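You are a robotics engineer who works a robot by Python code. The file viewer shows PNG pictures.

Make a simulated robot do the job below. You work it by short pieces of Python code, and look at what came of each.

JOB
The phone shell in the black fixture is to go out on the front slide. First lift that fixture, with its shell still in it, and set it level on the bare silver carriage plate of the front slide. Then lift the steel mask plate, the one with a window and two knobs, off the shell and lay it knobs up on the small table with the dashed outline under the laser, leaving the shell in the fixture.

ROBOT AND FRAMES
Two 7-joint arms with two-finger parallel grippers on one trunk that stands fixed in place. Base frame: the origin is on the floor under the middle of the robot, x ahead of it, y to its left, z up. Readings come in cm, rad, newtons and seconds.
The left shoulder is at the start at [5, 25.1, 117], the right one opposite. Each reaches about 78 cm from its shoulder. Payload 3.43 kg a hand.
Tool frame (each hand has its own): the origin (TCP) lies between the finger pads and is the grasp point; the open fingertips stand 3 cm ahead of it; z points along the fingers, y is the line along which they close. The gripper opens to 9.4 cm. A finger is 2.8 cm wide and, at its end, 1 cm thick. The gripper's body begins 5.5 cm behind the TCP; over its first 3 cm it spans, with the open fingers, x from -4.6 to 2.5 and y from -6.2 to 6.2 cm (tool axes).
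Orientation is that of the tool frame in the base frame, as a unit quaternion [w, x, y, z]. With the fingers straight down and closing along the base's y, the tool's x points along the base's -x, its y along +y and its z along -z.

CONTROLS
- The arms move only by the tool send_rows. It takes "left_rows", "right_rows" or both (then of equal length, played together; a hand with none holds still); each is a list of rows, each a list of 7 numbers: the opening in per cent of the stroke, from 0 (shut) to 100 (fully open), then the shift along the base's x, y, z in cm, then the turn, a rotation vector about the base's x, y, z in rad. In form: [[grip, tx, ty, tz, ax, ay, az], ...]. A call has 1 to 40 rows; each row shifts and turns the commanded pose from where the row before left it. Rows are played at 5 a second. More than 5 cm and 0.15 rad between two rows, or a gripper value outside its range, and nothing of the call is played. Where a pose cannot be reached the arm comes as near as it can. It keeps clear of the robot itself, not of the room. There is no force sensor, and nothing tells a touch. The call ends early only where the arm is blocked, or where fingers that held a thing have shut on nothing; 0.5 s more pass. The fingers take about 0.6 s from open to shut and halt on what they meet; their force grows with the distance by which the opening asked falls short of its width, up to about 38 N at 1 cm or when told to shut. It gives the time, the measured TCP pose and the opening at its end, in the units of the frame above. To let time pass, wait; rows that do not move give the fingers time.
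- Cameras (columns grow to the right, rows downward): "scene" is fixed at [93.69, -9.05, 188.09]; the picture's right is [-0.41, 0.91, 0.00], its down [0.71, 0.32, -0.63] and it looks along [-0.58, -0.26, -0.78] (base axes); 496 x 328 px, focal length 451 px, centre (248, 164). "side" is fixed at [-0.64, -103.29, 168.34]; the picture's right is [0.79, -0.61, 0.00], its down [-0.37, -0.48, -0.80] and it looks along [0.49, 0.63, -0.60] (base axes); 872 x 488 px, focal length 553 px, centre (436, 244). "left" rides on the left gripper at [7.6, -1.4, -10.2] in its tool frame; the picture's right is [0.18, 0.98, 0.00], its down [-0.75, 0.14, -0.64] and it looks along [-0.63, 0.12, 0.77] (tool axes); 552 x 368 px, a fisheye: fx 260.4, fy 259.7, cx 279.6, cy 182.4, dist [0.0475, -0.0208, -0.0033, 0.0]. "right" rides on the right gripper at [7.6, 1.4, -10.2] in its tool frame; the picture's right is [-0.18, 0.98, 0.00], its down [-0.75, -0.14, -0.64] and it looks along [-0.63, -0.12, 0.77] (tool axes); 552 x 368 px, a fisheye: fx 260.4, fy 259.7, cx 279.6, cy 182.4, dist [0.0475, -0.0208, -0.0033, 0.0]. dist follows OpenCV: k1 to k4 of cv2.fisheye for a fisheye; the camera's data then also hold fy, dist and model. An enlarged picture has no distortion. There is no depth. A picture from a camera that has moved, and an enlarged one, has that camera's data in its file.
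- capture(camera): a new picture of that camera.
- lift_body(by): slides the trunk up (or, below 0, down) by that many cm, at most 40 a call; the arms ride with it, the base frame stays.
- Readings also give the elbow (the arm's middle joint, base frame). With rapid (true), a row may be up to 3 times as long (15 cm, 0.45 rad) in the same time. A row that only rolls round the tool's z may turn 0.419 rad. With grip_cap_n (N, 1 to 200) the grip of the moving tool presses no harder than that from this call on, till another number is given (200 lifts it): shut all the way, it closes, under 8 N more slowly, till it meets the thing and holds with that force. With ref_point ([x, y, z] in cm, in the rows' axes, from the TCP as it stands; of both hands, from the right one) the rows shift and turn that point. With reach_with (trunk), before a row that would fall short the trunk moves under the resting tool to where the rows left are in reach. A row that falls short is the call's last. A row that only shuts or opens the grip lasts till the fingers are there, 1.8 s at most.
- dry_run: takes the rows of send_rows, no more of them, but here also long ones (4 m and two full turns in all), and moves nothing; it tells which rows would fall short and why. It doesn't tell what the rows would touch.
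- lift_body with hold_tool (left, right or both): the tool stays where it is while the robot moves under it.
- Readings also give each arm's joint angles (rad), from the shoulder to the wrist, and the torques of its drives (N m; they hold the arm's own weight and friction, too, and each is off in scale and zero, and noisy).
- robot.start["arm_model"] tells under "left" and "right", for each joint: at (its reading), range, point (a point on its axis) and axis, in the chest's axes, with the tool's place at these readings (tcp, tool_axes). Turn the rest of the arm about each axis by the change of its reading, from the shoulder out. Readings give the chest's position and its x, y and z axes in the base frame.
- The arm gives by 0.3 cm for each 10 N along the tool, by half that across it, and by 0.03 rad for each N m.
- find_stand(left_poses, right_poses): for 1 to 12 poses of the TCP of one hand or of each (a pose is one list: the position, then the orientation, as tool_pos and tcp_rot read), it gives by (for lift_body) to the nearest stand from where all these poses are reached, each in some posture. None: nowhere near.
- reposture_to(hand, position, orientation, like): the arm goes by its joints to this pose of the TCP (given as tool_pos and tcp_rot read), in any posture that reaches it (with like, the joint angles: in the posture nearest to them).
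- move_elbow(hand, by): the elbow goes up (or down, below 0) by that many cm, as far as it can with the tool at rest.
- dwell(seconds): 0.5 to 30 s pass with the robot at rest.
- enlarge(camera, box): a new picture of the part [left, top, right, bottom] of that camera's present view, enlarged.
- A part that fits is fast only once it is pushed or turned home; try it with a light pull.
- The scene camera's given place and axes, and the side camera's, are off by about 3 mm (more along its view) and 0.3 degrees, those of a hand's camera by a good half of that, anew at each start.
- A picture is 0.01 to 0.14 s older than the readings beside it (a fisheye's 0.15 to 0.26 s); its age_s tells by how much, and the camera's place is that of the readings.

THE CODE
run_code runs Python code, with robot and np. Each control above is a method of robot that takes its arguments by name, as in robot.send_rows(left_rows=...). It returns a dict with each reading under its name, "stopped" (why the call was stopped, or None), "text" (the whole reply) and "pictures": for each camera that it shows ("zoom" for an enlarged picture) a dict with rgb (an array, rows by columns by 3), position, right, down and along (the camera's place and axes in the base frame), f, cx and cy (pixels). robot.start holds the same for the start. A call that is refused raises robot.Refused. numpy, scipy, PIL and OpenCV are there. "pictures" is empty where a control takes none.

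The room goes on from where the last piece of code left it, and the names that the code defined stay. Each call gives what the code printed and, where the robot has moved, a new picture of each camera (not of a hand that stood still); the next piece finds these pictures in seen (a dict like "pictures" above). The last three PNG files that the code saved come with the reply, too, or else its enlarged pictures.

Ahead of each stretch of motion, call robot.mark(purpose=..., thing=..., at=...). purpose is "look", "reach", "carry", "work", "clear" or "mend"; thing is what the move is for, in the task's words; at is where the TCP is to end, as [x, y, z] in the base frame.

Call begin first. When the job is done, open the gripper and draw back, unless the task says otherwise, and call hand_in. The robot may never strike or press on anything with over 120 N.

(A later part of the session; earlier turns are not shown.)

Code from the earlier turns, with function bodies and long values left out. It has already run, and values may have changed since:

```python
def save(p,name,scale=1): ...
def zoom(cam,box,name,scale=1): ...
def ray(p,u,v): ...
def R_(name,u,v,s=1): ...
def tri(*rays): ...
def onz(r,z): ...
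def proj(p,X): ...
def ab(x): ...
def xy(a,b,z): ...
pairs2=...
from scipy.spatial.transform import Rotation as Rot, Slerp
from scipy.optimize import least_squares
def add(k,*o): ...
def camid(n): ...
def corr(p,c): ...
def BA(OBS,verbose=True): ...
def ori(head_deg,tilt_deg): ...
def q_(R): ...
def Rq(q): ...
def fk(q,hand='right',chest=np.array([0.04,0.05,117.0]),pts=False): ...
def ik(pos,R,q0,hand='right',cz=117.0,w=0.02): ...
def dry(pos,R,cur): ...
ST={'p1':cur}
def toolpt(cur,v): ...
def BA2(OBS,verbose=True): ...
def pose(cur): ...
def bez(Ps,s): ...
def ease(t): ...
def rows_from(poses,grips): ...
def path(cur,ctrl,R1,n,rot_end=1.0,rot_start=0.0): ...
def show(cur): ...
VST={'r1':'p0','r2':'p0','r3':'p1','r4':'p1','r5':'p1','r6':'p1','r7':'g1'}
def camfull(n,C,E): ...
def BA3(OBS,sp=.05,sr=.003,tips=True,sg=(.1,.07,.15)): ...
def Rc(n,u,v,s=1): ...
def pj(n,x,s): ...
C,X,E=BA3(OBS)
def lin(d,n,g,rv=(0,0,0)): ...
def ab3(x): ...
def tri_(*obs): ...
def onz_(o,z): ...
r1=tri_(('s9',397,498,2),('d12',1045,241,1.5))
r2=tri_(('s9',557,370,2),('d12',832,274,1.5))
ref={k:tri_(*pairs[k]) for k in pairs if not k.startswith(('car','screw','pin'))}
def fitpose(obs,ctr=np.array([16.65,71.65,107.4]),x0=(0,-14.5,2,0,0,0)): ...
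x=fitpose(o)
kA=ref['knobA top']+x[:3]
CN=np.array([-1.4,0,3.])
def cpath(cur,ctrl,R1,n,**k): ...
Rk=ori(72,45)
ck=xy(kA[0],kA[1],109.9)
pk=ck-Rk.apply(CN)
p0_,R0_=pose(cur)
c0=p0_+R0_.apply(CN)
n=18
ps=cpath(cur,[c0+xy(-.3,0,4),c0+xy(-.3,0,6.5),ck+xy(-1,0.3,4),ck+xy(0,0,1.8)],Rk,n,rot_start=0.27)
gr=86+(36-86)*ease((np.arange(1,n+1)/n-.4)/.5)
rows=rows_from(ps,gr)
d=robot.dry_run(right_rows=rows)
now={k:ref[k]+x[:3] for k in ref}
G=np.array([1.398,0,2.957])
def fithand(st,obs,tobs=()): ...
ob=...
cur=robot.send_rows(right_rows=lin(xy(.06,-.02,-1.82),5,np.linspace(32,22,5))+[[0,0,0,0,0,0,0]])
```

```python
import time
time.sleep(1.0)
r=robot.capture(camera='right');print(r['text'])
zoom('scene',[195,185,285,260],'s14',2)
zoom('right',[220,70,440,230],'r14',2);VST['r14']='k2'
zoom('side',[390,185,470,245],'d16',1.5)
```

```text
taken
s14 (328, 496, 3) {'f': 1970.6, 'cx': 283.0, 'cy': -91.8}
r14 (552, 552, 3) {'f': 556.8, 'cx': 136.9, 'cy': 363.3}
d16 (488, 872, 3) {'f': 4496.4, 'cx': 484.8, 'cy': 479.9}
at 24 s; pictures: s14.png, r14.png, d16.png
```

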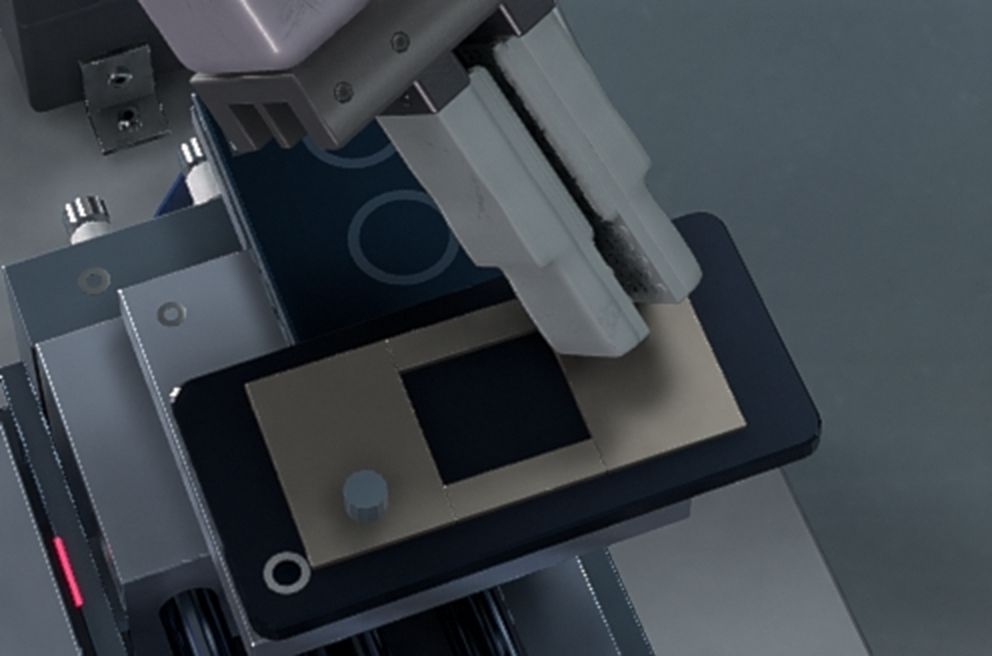

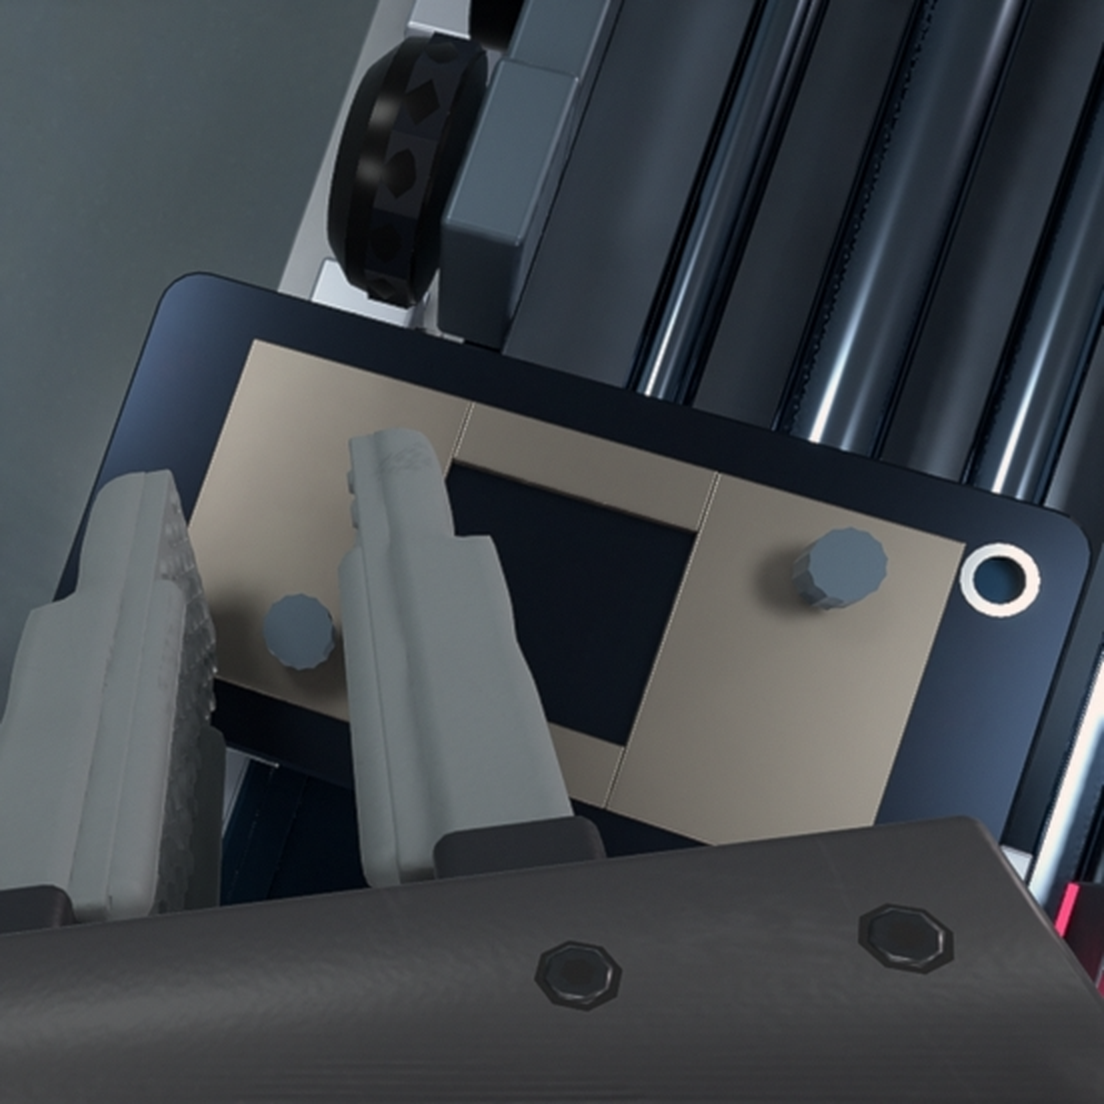

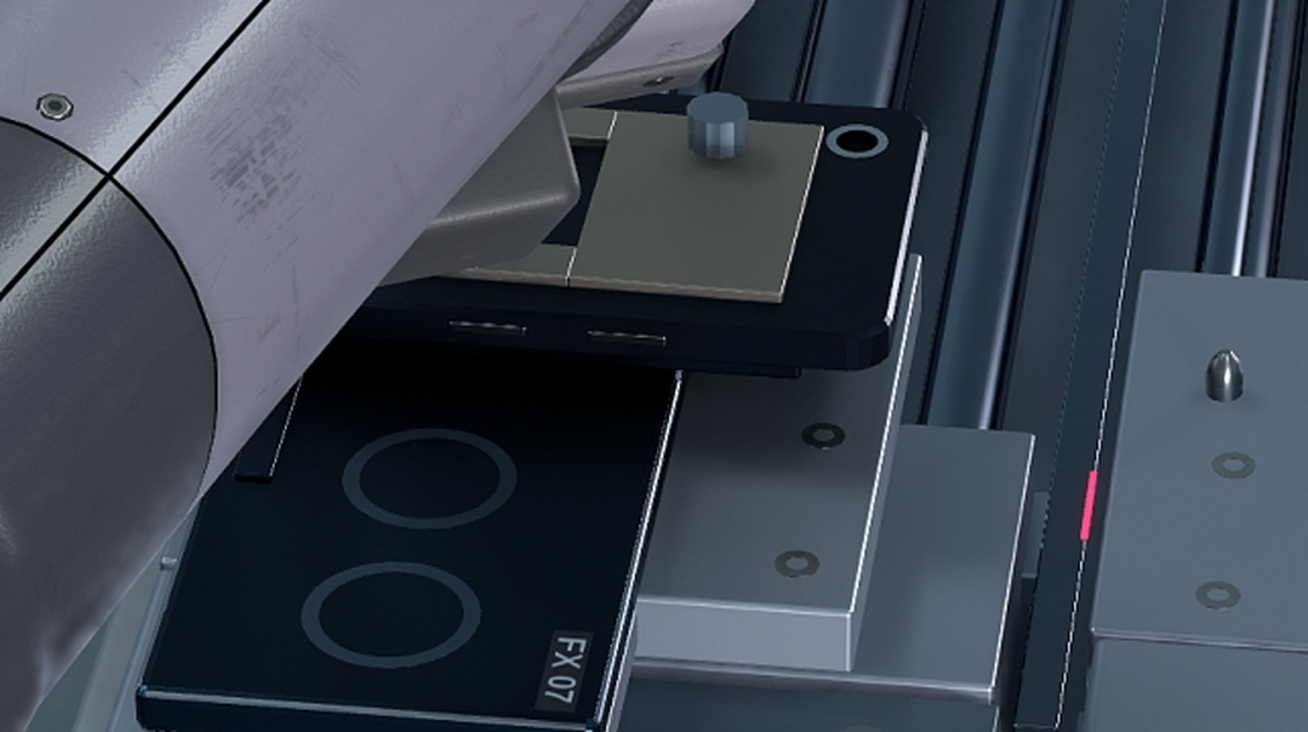

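```python
Rt=ori(-18,45);ct=xy(-2.4,88.5,85.35);pt=ct-Rt.apply(CN)
robot.mark(purpose='carry',thing='steel mask plate',at=[float(v) for v in pt.round(1)])
cur=robot.send_rows(right_rows=lin([0,0,3.2],7,0));show(cur);ST['k3']=cur
print('corner',ab(toolpt(cur,CN)))
zoom('scene',[195,185,285,260],'s15',2)
zoom('right',[220,70,440,230],'r15',2);VST['r15']='k3'
zoom('side',[390,175,470,245],'d17',1.5)
```

```text
stopped None tcp [ 14.22  54.43 116.13] tip [ 16.11  53.47 114.  ] w 0.82 
 y axis [0.453 0.891 0.001] tilt 44.87 q [2.101, 1.124, -1.873, 1.562, -0.763, 1.223, -0.885] tq [10.63, -4.69, 6.59, -1.15, 0.86, -0.53, 0.02] chest [0.05, 0.05, 117.03]
corner [ 15.22  53.92 113.02]
s15 (328, 496, 3) {'f': 1970.6, 'cx': 283.0, 'cy': -91.8}
r15 (552, 552, 3) {'f': 556.8, 'cx': 136.9, 'cy': 363.3}
d17 (488, 872, 3) {'f': 3854.0, 'cx': 477.8, 'cy': 481.0}
at 25 s; pictures: scene, right, side, s15.png, r15.png, d17.png
```

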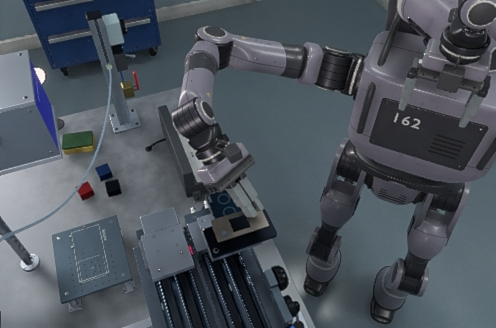

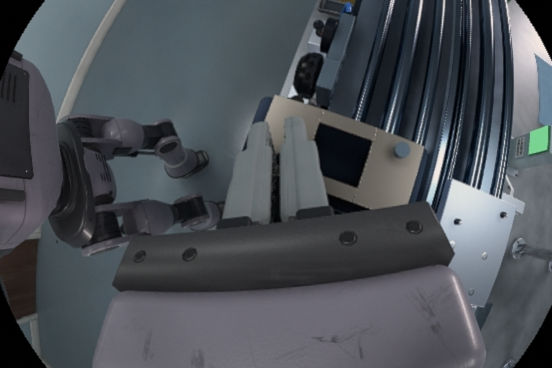

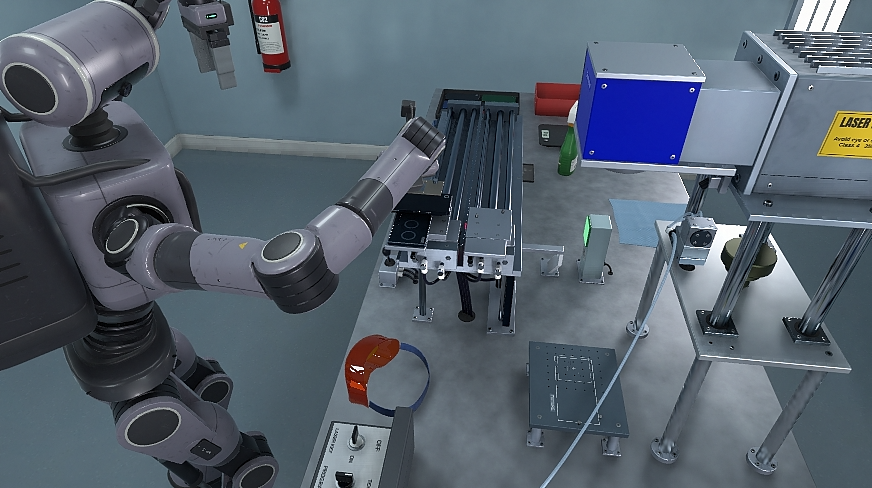

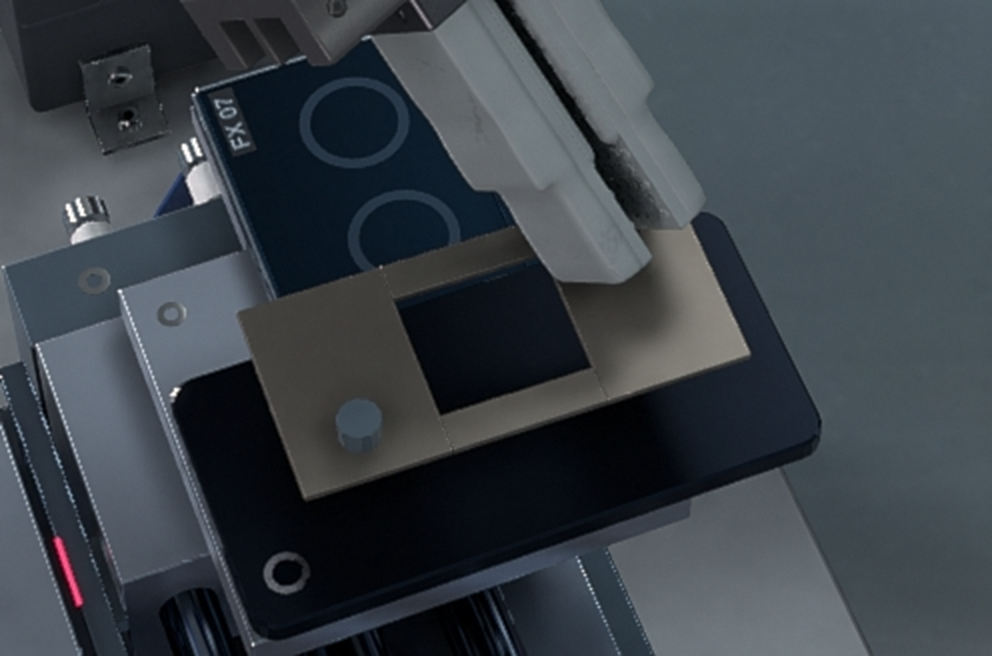

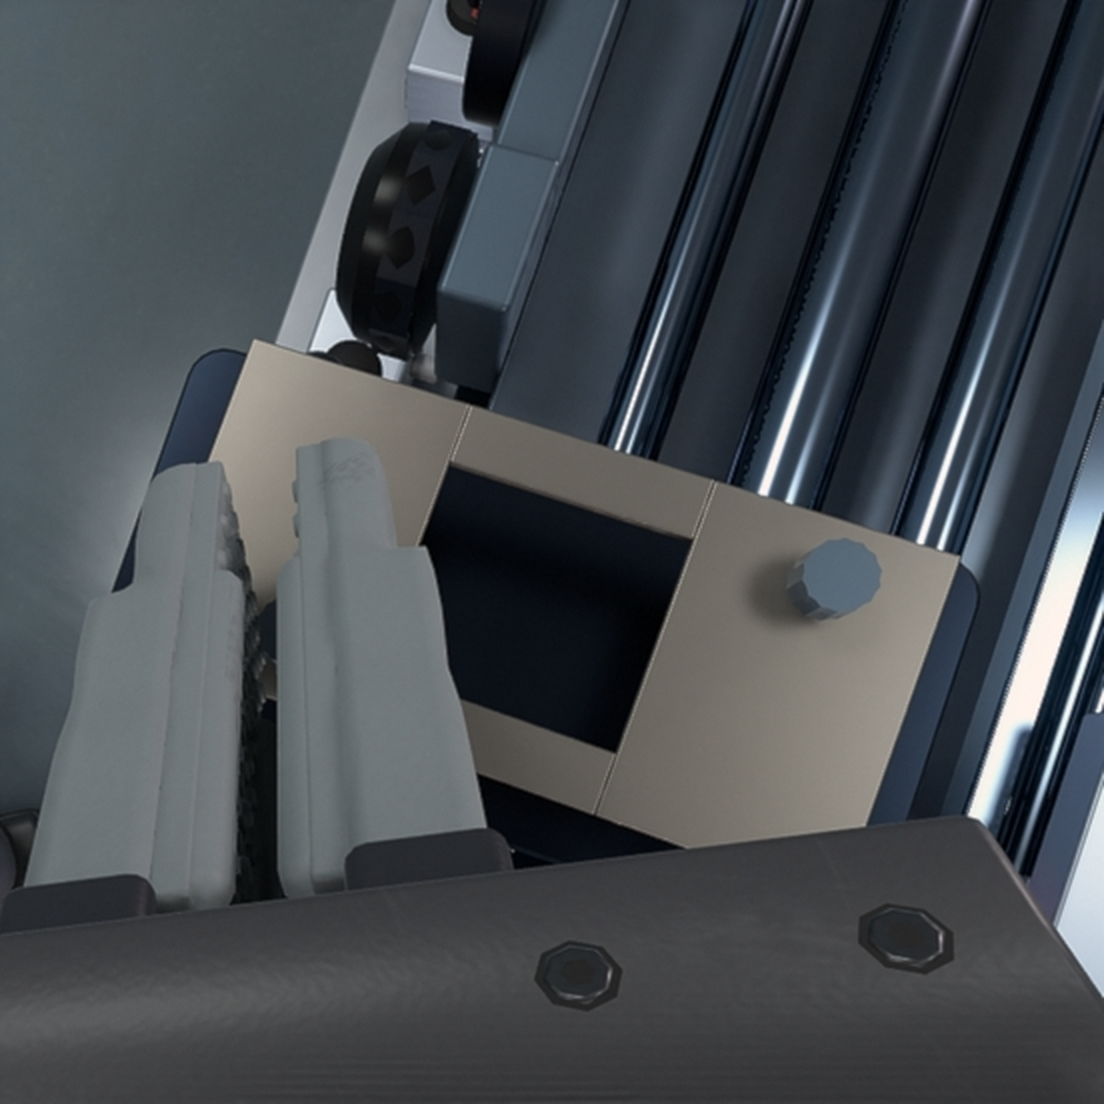

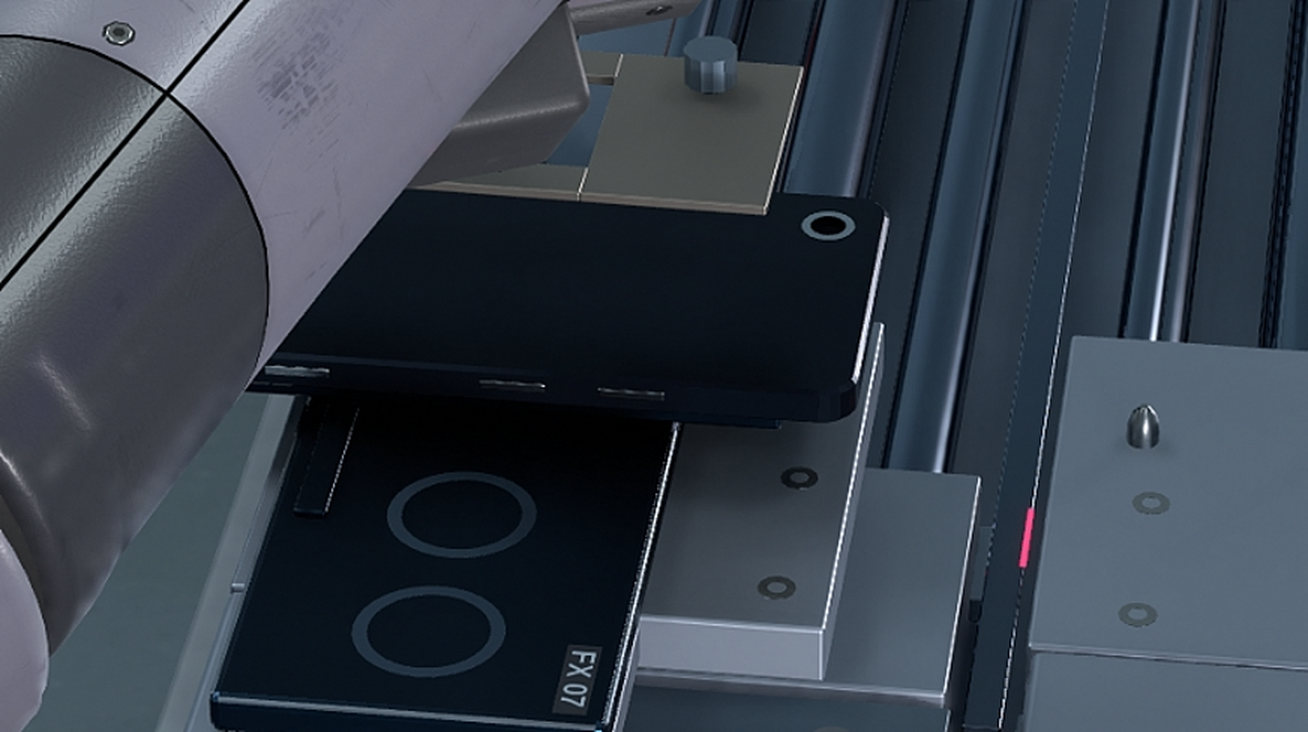

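```python
print('ring',tri_(('s15',287,572,2),('d17',828,226,1.5)),now['cam ring'])
o=[('mask far,+y',('d17',803,68,1.5)),('mask far,-y',('d17',767,208,1.5)),('knobB top',('d17',711,50,1.5)),('mask far,+y',('s15',306,497,2)),('mask far,-y',('s15',237,313,2)),('mask near,+y',('s15',750,354,2)),('knobB top',('s15',358,418,2))]
xm=fitpose(o,ctr=np.array([15.09,68.64,109.75]),x0=(0,-14.5,3,0,0,0))
print('fitting',tri_(('r3',945,975,2),('d1',365,385,1)),tri_(('r3',815,1008,2),('d1',299,367,1)),tri_(('r4',472,1050,2),('d1',514,367,1)))
print('base corner',tri_(('r7',831,510,2),('d1',666,381,1)),tri_(('s9',204,353,2),('d1',666,381,1)))
p0_,R0_=pose(cur);c0=p0_+R0_.apply(CN)
Mloc=[R0_.inv().apply(xy(a,b,112.8)-p0_) for a in(14.1,19.15) for b in (51.9,62.3)]
n=28
ps=cpath(cur,[xy(5,58,115.5),xy(-10,68,117),xy(-9,78,107),ct+xy(-.5,-.5,9),ct+xy(0,0,2)],Rt,n,rot_end=.85)
def dbox(p,lo,hi): p=ab(p);return np.linalg.norm(np.maximum(0,np.maximum(np.array(lo)-p,p-np.array(hi))))
q=np.array(cur['right_joint angles'])
for p,R in ps[::2]:
    q,e1,_=ik(p,R,q);Ps=fk(q,pts=True)[2]
    S=([1.5,52,78],[70,79,108.3])
    print(ab(p+R.apply(CN)),'mask',min(dbox(p+R.apply(m),*S) for m in Mloc).round(1),'body',min(dbox(p+R.apply([-4.6,y,-5.5]),*S) for y in(-6,6)).round(1),'wrist',ab(Ps[5]),dbox(Ps[5],*S).round(1),'elb',ab(Ps[3]),q.round(2))
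rows=rows_from(ps,[0]*n);a=np.array(rows);print(np.linalg.norm(a[:,1:4],axis=1).max(),np.linalg.norm(a[:,4:],axis=1).max())
print(robot.dry_run(right_rows=rows+lin([0,0,-2.2],3,0))['text'])
```

```text
ring [ 18.772  62.87  109.608] [ 18.81   62.944 109.618]
shift [ -0.046 -14.54    3.163] rot(a,b,z) [ 0.    -0.003 -0.014] rms 0.48
fitting [  3.524  63.592 102.774] [  3.46   60.423 103.618] [  3.402  70.892 104.775]
base corner [  7.415  78.389 101.356] [  7.475  78.408 101.311]
[ 15.22  53.92 113.02] mask 4.5 body 8.5 wrist [  2.26  60.49 129.59] 21.3 elb [-23.5   48.77 123.88] [ 2.1   1.13 -1.87  1.57 -0.76  1.22 -0.88]
[ 14.47  54.23 113.19] mask 4.7 body 8.7 wrist [  1.31  60.39 129.77] 21.5 elb [-24.3   48.53 123.7 ] [ 2.12  1.15 -1.88  1.59 -0.78  1.22 -0.85]
[ 12.28  55.22 113.66] mask 5.1 body 9.1 wrist [ -1.37  60.22 130.23] 22.1 elb [-26.42  47.8  123.05] [ 2.16  1.23 -1.88  1.63 -0.83  1.23 -0.77]
[  8.83  57.06 114.19] mask 5.7 body 9.7 wrist [ -5.35  60.24 130.76] 23.5 elb [-29.17  46.62 121.76] [ 2.22  1.34 -1.88  1.67 -0.91  1.25 -0.67]
[  4.6   59.87 114.42] mask 5.9 body 11.0 wrist [ -9.92  60.69 130.98] 25.4 elb [-31.69  45.23 120.  ] [ 2.26  1.45 -1.86  1.68 -1.02  1.29 -0.58]
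[  0.33  63.61 113.85] mask 5.3 body 12.7 wrist [-14.09  61.73 130.42] 27.1 elb [-33.44  44.01 118.37] [ 2.28  1.54 -1.85  1.65 -1.13  1.31 -0.5 ]
[ -3.13  68.07 112.1 ] mask 3.6 body 13.0 wrist [-16.91  63.42 128.66] 27.4 elb [-34.28  43.31 117.37] [ 2.27  1.59 -1.86  1.59 -1.24  1.26 -0.44]
[ -5.21  72.89 109.05] mask 2.9 body 11.8 wrist [-17.83  65.64 125.61] 25.9 elb [-34.2   43.38 117.24] [ 2.22  1.59 -1.92  1.51 -1.33  1.13 -0.36]
[ -5.81  77.6  104.94] mask 4.2 body 9.7 wrist [-16.9   68.16 121.49] 22.6 elb [-32.95  44.43 117.91] [ 2.12  1.53 -2.    1.41 -1.39  0.93 -0.25]
[ -5.3   81.74 100.32] mask 5.2 body 7.6 wrist [-14.73  70.64 116.87] 18.4 elb [-30.23  46.36 118.75] [ 1.99  1.41 -2.08  1.28 -1.41  0.72 -0.1 ]
[-4.27 84.94 95.86] mask 6.0 body 5.3 wrist [-12.23  72.74 112.41] 14.3 elb [-26.43  48.42 118.74] [ 1.83  1.26 -2.12  1.12 -1.39  0.55  0.04]
[-3.3  87.03 92.13] mask 7.4 body 3.5 wrist [-10.24  74.22 108.68] 11.7 elb [-22.82  49.82 117.63] [ 1.69  1.14 -2.13  0.97 -1.34  0.45  0.11]
[-2.69 88.09 89.45] mask 8.3 body 2.6 wrist [ -9.3   75.1  105.99] 10.8 elb [-20.48  50.42 115.96] [ 1.57  1.06 -2.09  0.84 -1.25  0.41  0.05]
[-2.45 88.44 87.87] mask 8.5 body 2.4 wrist [ -9.06  75.46 104.42] 10.6 elb [-19.41  50.56 114.73] [ 1.49  1.02 -2.04  0.76 -1.18  0.39 -0.02]
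[-2.4  88.5  87.35] mask 8.6 body 2.3 wrist [ -9.01  75.52 103.89] 10.5 elb [-19.13  50.58 114.34] [ 1.47  1.01 -2.02  0.74 -1.16  0.39 -0.04]
3.1120177967567093 0.09876751163575744
every row is in reach
at 25 s; pictures: scene, side
```

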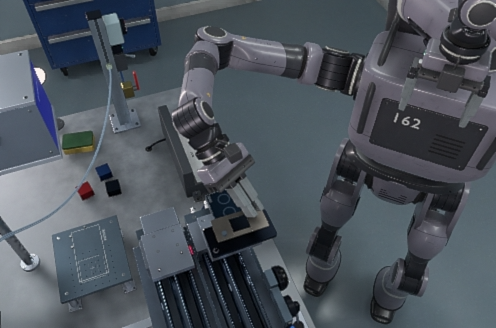

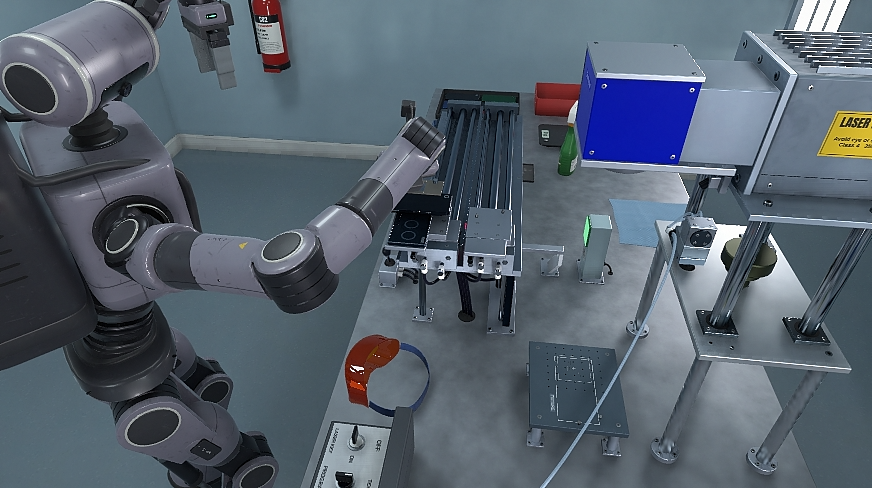

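```python
Rt=ori(-17.2,45);ct=xy(-2.35,88.55,85.25)
ps=cpath(cur,[xy(5,58,116),xy(-11,67,118),xy(-10,78,107),ct+xy(-1,-.5,9),ct+xy(0,0,2)],Rt,n,rot_end=.85)
rows=rows_from(ps,[0]*n)
cur=robot.send_rows(right_rows=rows);show(cur);ST['t1']=cur
print('corner',ab(toolpt(cur,CN)))
zoom('scene',[45,205,145,315],'s16',2)
zoom('right',[200,50,460,230],'r16',2);VST['r16']='t1'
zoom('side',[510,325,650,445],'d18',1.5)
```

```text
stopped None tcp [-2.87 87.61 90.42] tip [-1.88 89.49 88.3 ] w 0.82 
 y axis [-0.884  0.467 -0.001] tilt 45.08 q [1.454, 0.998, -2.012, 0.714, -1.096, 0.393, -0.117] tq [12.36, 0.51, 3.5, -2.23, -0.08, -0.97, 0.02] chest [0.05, 0.05, 116.97]
corner [-2.34 88.61 87.31]
s16 (328, 496, 3) {'f': 1343.6, 'cx': 704.2, 'cy': -122.3}
r16 (552, 552, 3) {'f': 444.0, 'cx': 151.5, 'cy': 374.8}
d18 (488, 872, 3) {'f': 2248.2, 'cx': -149.6, 'cy': -329.4}
at 31 s; pictures: scene, right, side, s16.png, r16.png, d18.png
```

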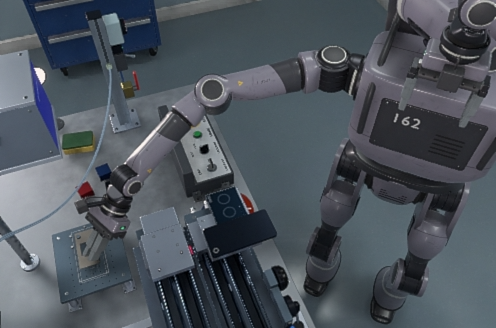

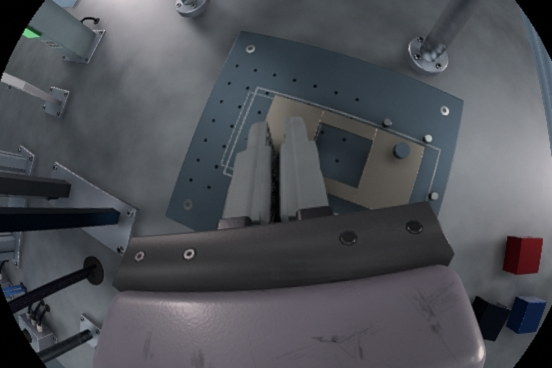

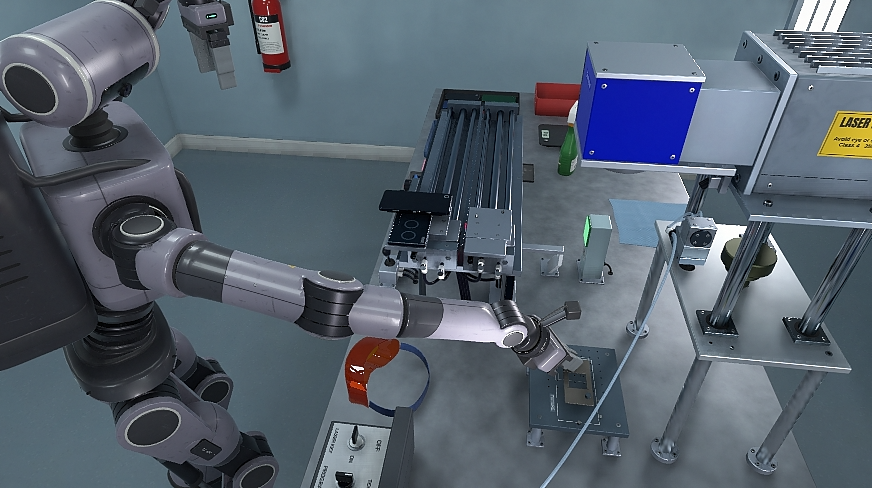

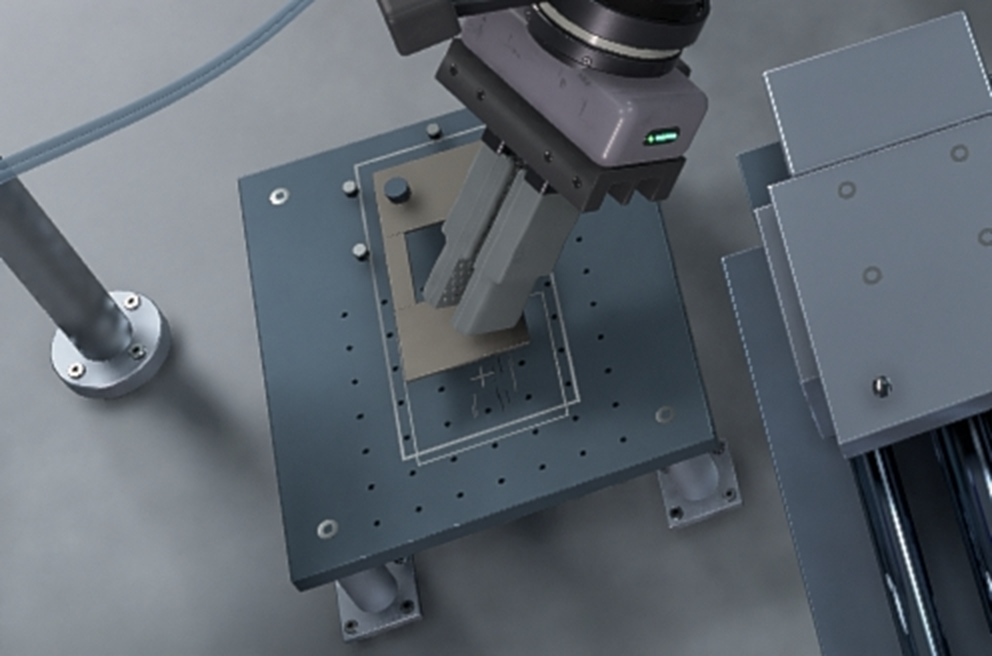

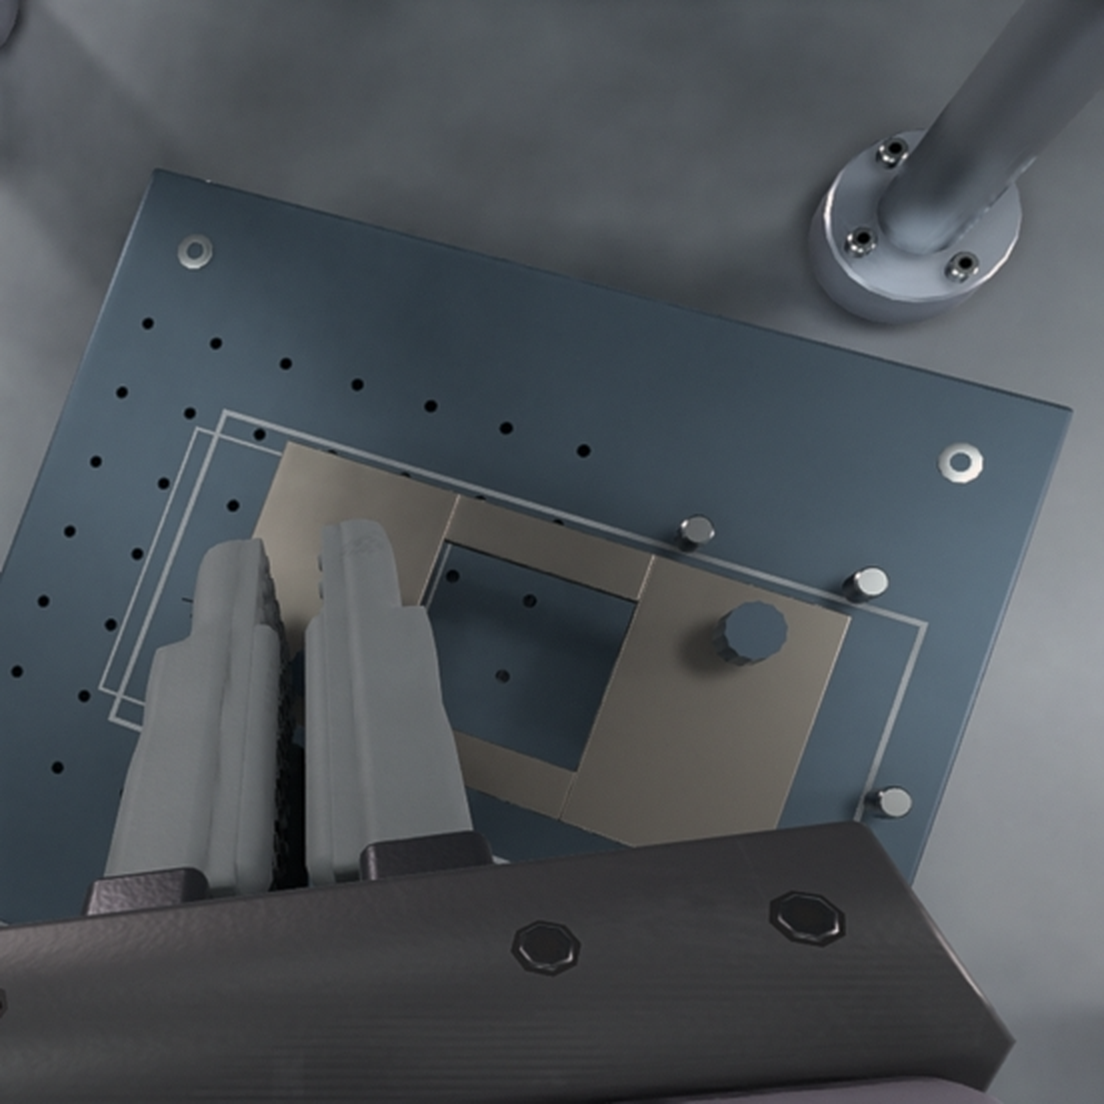

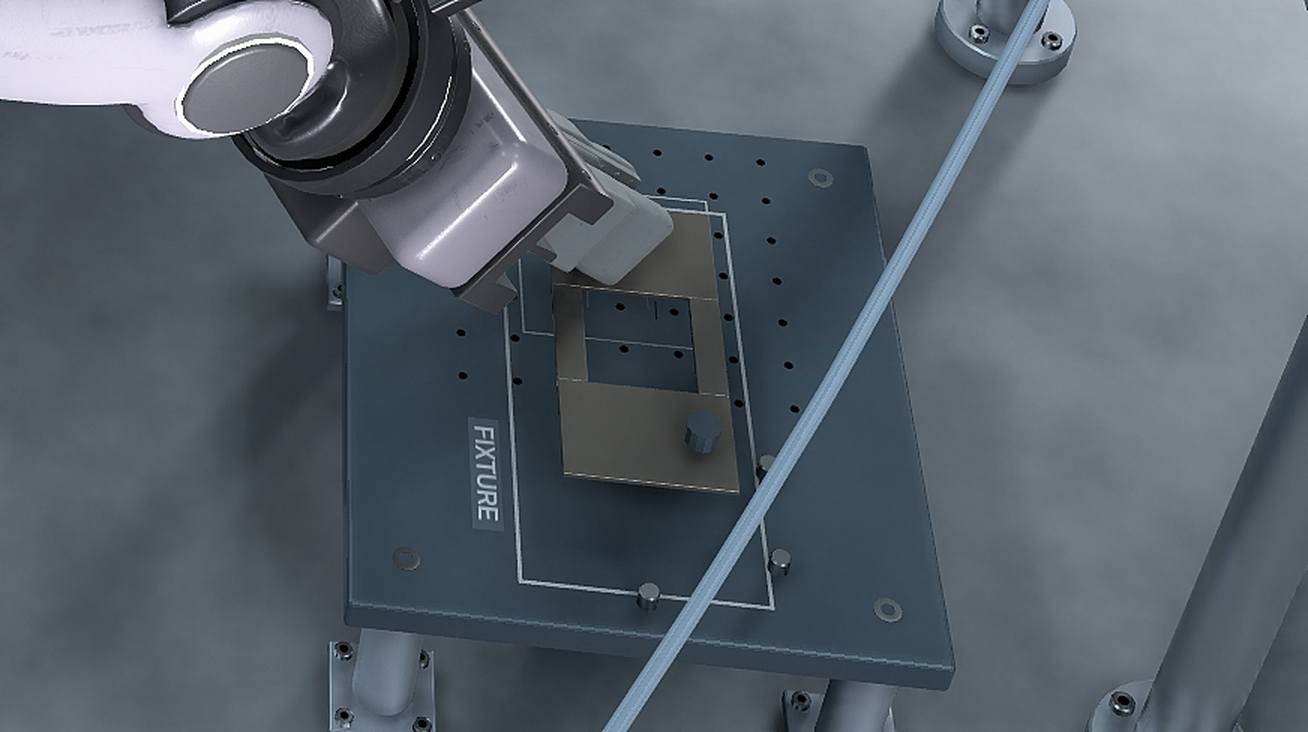

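```python
print(tri_(('s16',408,379,2),('d18',709,215,1.5)),tri_(('s16',373,172,2),('d18',739,489,1.5)),tri_(('s16',397,187,2),('d18',704,425,1.5)))
for k in ('out1','out2','out3','out4','tab cross'): print(k,tri_(*pairs2[k]))
print(onz_(('d18',564,472,1.5),87.25),onz_(('s16',528,342,2),87.25))
```

```text
[-0.261 92.483 87.271] [-10.571  92.448  87.294] [-8.977 91.474 87.988]
out1 [-12.774  86.449  84.931]
out2 [-12.773  93.562  84.976]
out3 [ 1.915 93.596 85.016]
out4 [ 1.92  86.445 84.951]
tab cross [-0.655 89.993 84.948]
[-10.583  87.506  87.25 ] [-0.158 87.61  87.25 ]
at 31 s; pictures: none, as the robot has not moved
```

```python
cur=robot.send_rows(right_rows=lin([0,0,-2.2],7,0));show(cur);ST['t2']=cur
print('corner',ab(toolpt(cur,CN)))
zoom('scene',[45,205,145,315],'s17',2)
zoom('side',[510,325,650,445],'d19',1.5)
```

```text
stopped None tcp [-2.93 87.72 88.36] tip [-1.94 89.6  86.24] w 0.82 
 y axis [-0.884  0.468  0.002] tilt 45.11 q [1.363, 0.962, -1.943, 0.637, -1.03, 0.379, -0.206] tq [11.21, 1.38, 3.19, -2.0, 0.09, -0.66, 0.07] chest [0.02, 0.07, 116.98]
corner [-2.4  88.73 85.25]
s17 (328, 496, 3) {'f': 1343.6, 'cx': 704.2, 'cy': -122.3}
d19 (488, 872, 3) {'f': 2248.2, 'cx': -149.6, 'cy': -329.4}
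at 33 s; pictures: scene, right, side, s17.png, d19.png
```

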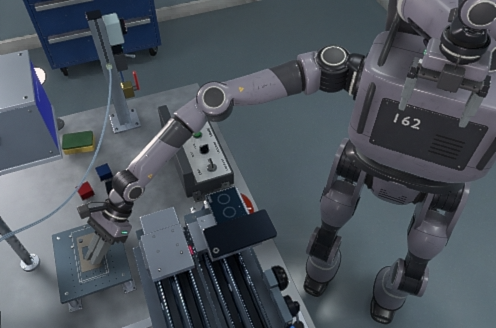

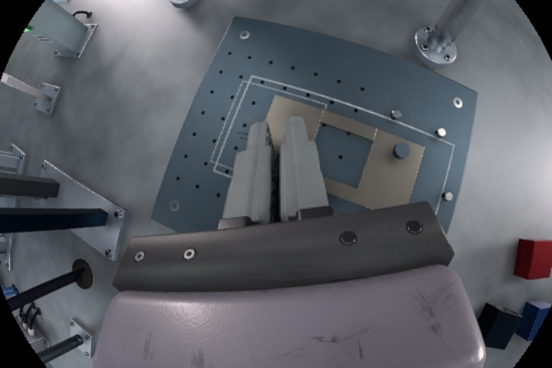

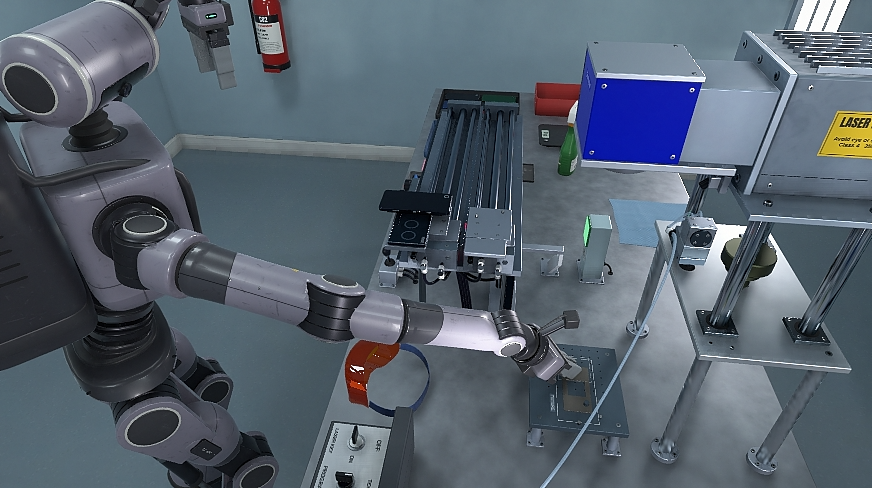

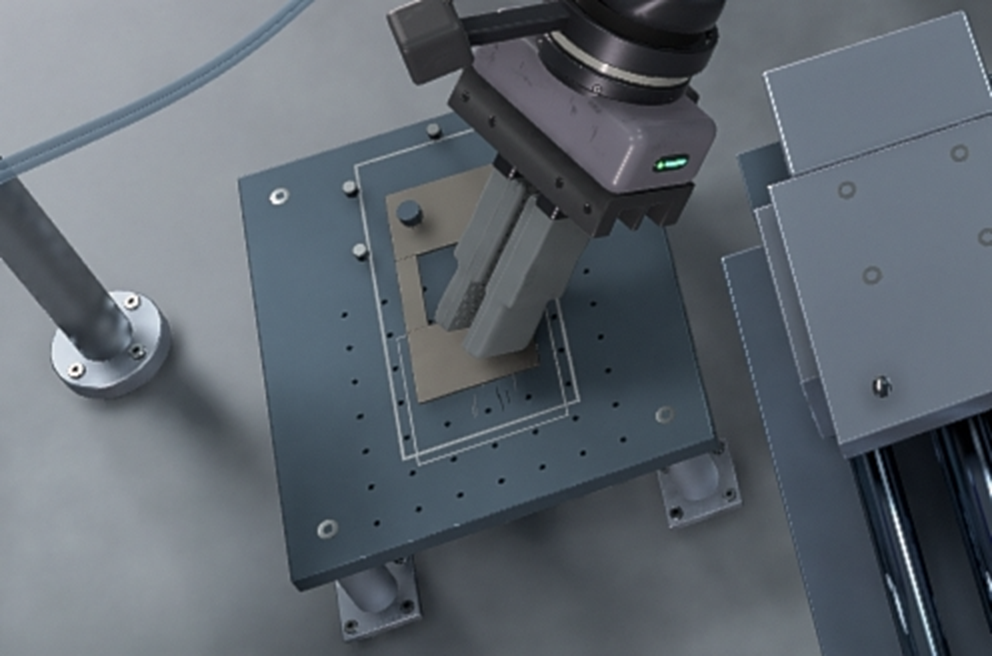

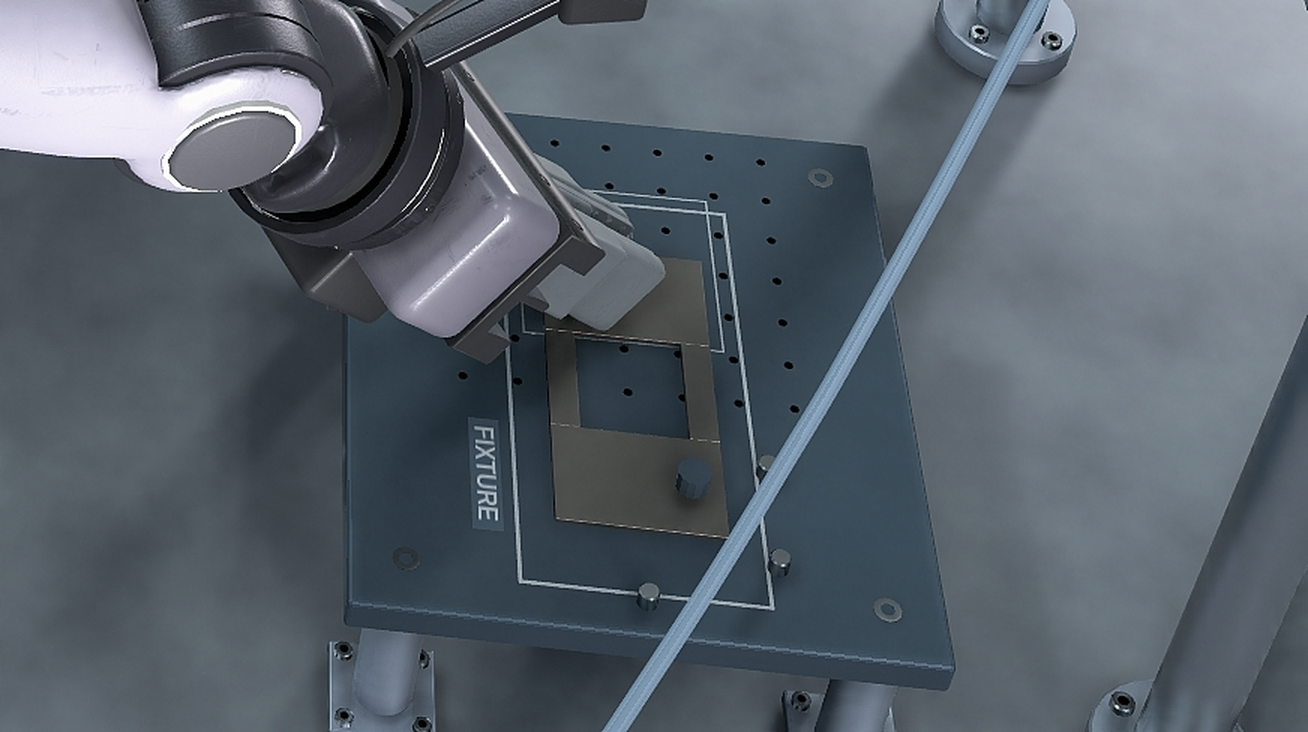

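```python
print(tri_(('s17',419,402,2),('d19',701,261,1.5)),tri_(('s17',385,196,2),('d19',729,535,1.5)))
p0_,R0_=pose(cur);pe=p0_+xy(-7,-12,17)
n=13
ps=path(cur,[p0_+xy(-.3,-.6,5),p0_+xy(-4,-7,12),pe],R0_,n)
gr=32+68*ease((np.arange(1,n+1)/n-.25)/.6)
rows=[[32,0,0,0,0,0,0]]+rows_from(ps,gr)
d=robot.dry_run(right_rows=rows);print(d['text'])
if 'every row' in d['text']:
    robot.mark(purpose='clear',thing='steel mask plate',at=[float(v) for v in pe.round(1)])
    cur=robot.send_rows(right_rows=rows);show(cur)
    zoom('scene',[45,180,290,315],'s18',2)
    zoom('side',[510,325,650,445],'d20',1.5)
    zoom('side',[375,185,465,265],'d21',1.5)
```

```text
[-0.303 92.599 85.171] [-10.619  92.522  85.214]
every row is in reach
stopped None tcp [ -9.99  75.75 105.17] tip [ -9.01  77.65 103.07] w 9.42 
 y axis [-0.887  0.462  0.003] tilt 45.48 q [2.007, 1.649, -1.925, 1.663, -1.89, 0.909, 0.414] tq [6.09, -6.41, 6.85, 0.29, -0.2, -0.68, -0.03] chest [0.04, 0.05, 116.93]
s18 (328, 496, 3) {'f': 912.2, 'cx': 411.0, 'cy': -4.0}
d20 (488, 872, 3) {'f': 2248.2, 'cx': -149.6, 'cy': -329.4}
d21 (488, 872, 3) {'f': 3372.3, 'cx': 533.6, 'cy': 359.9}
at 36 s; pictures: scene, right, side, s18.png, d20.png, d21.png
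```

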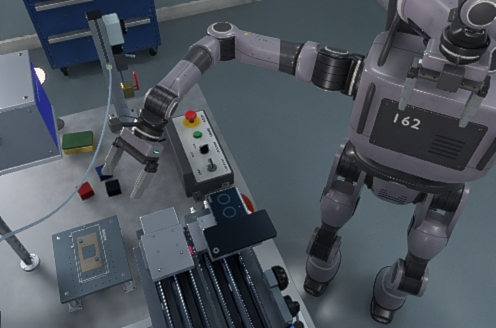

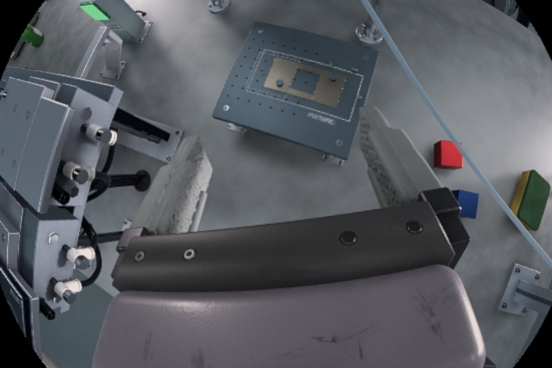

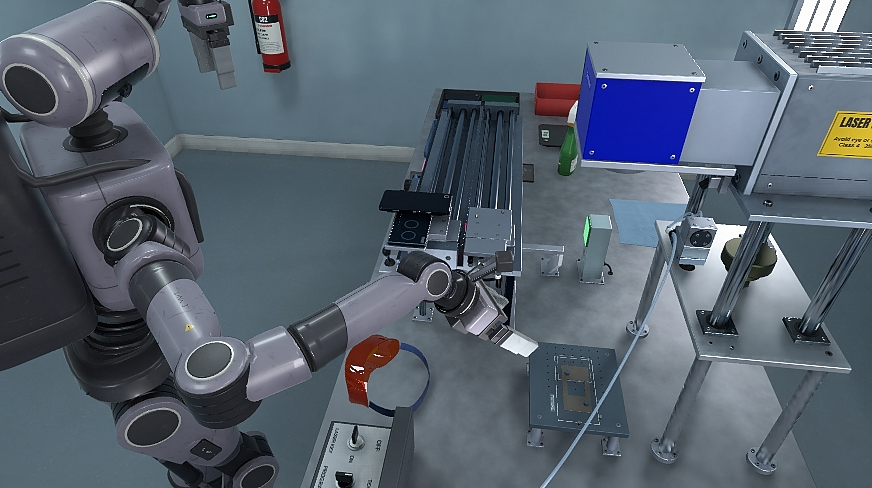

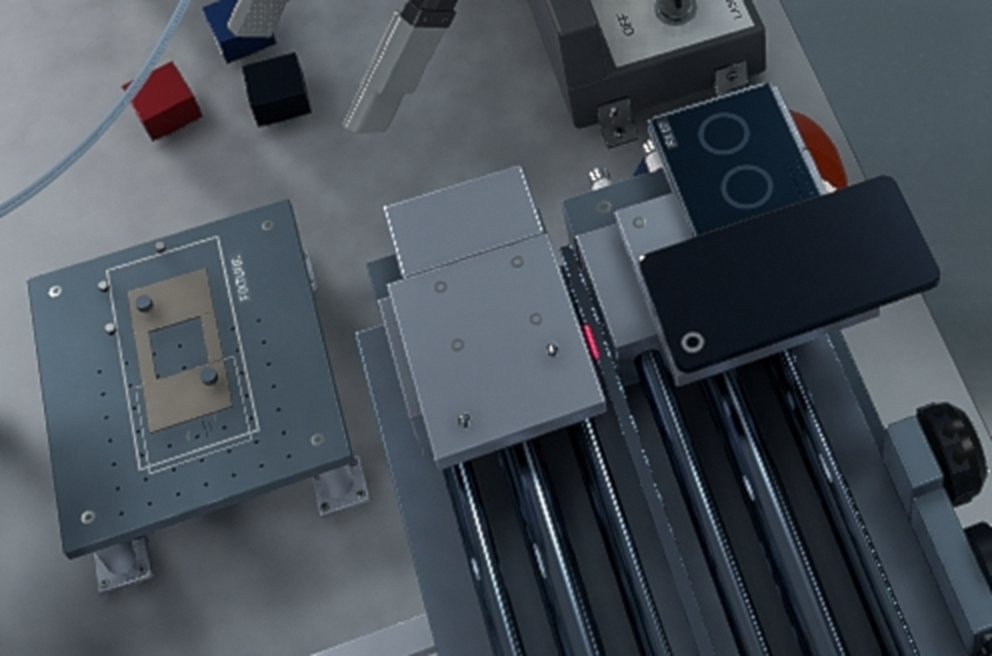

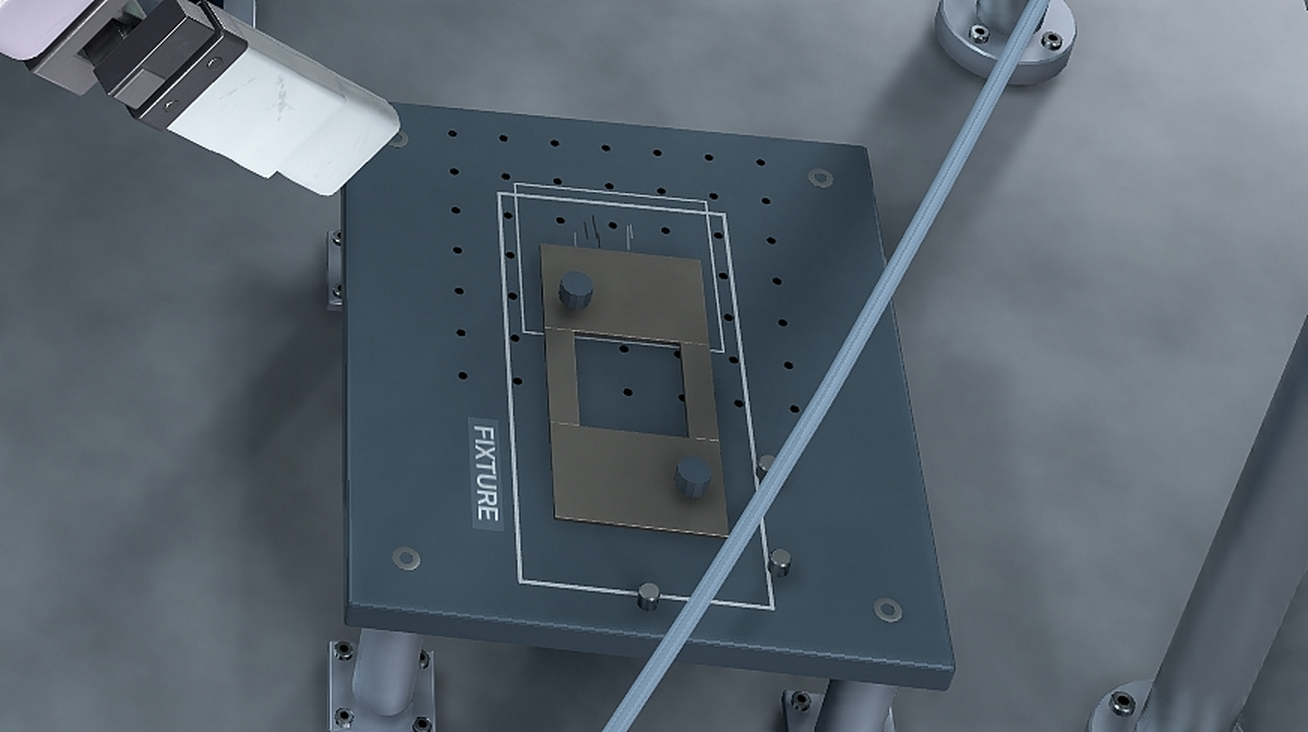

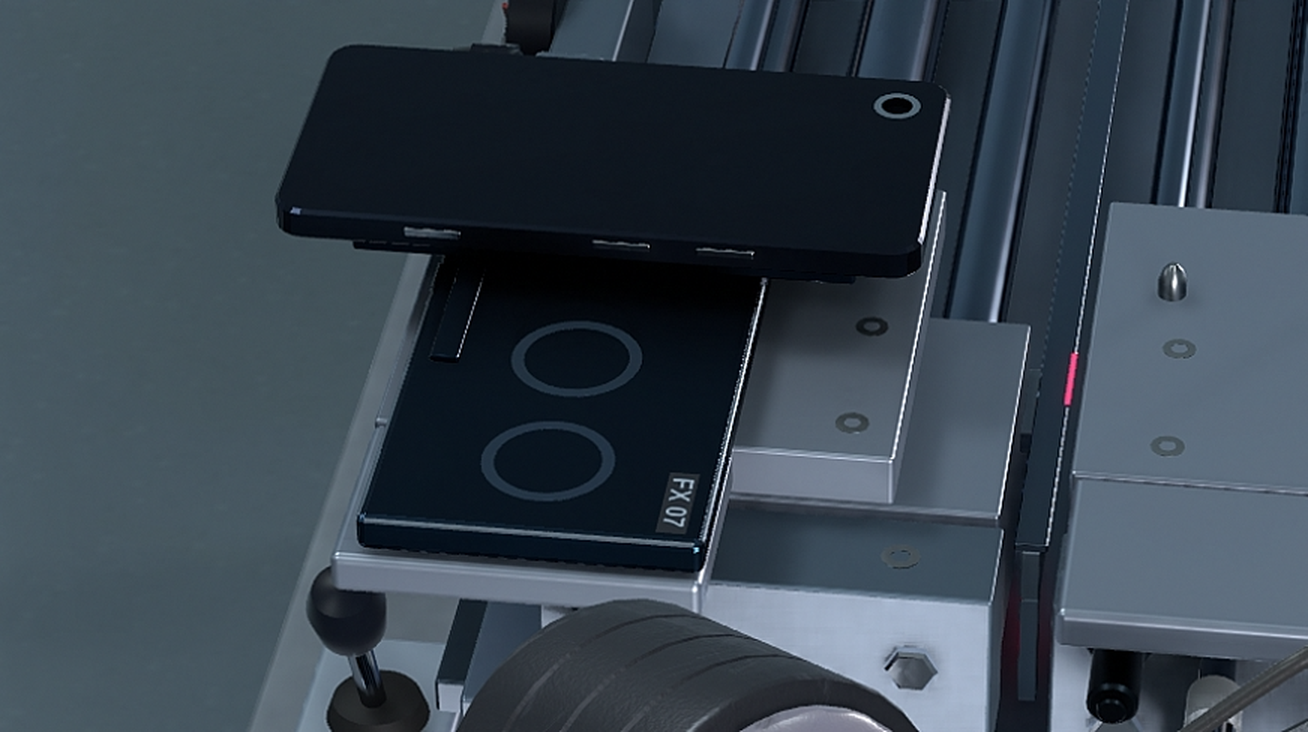

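Request:
hand_in()

```text
Handed in.
```

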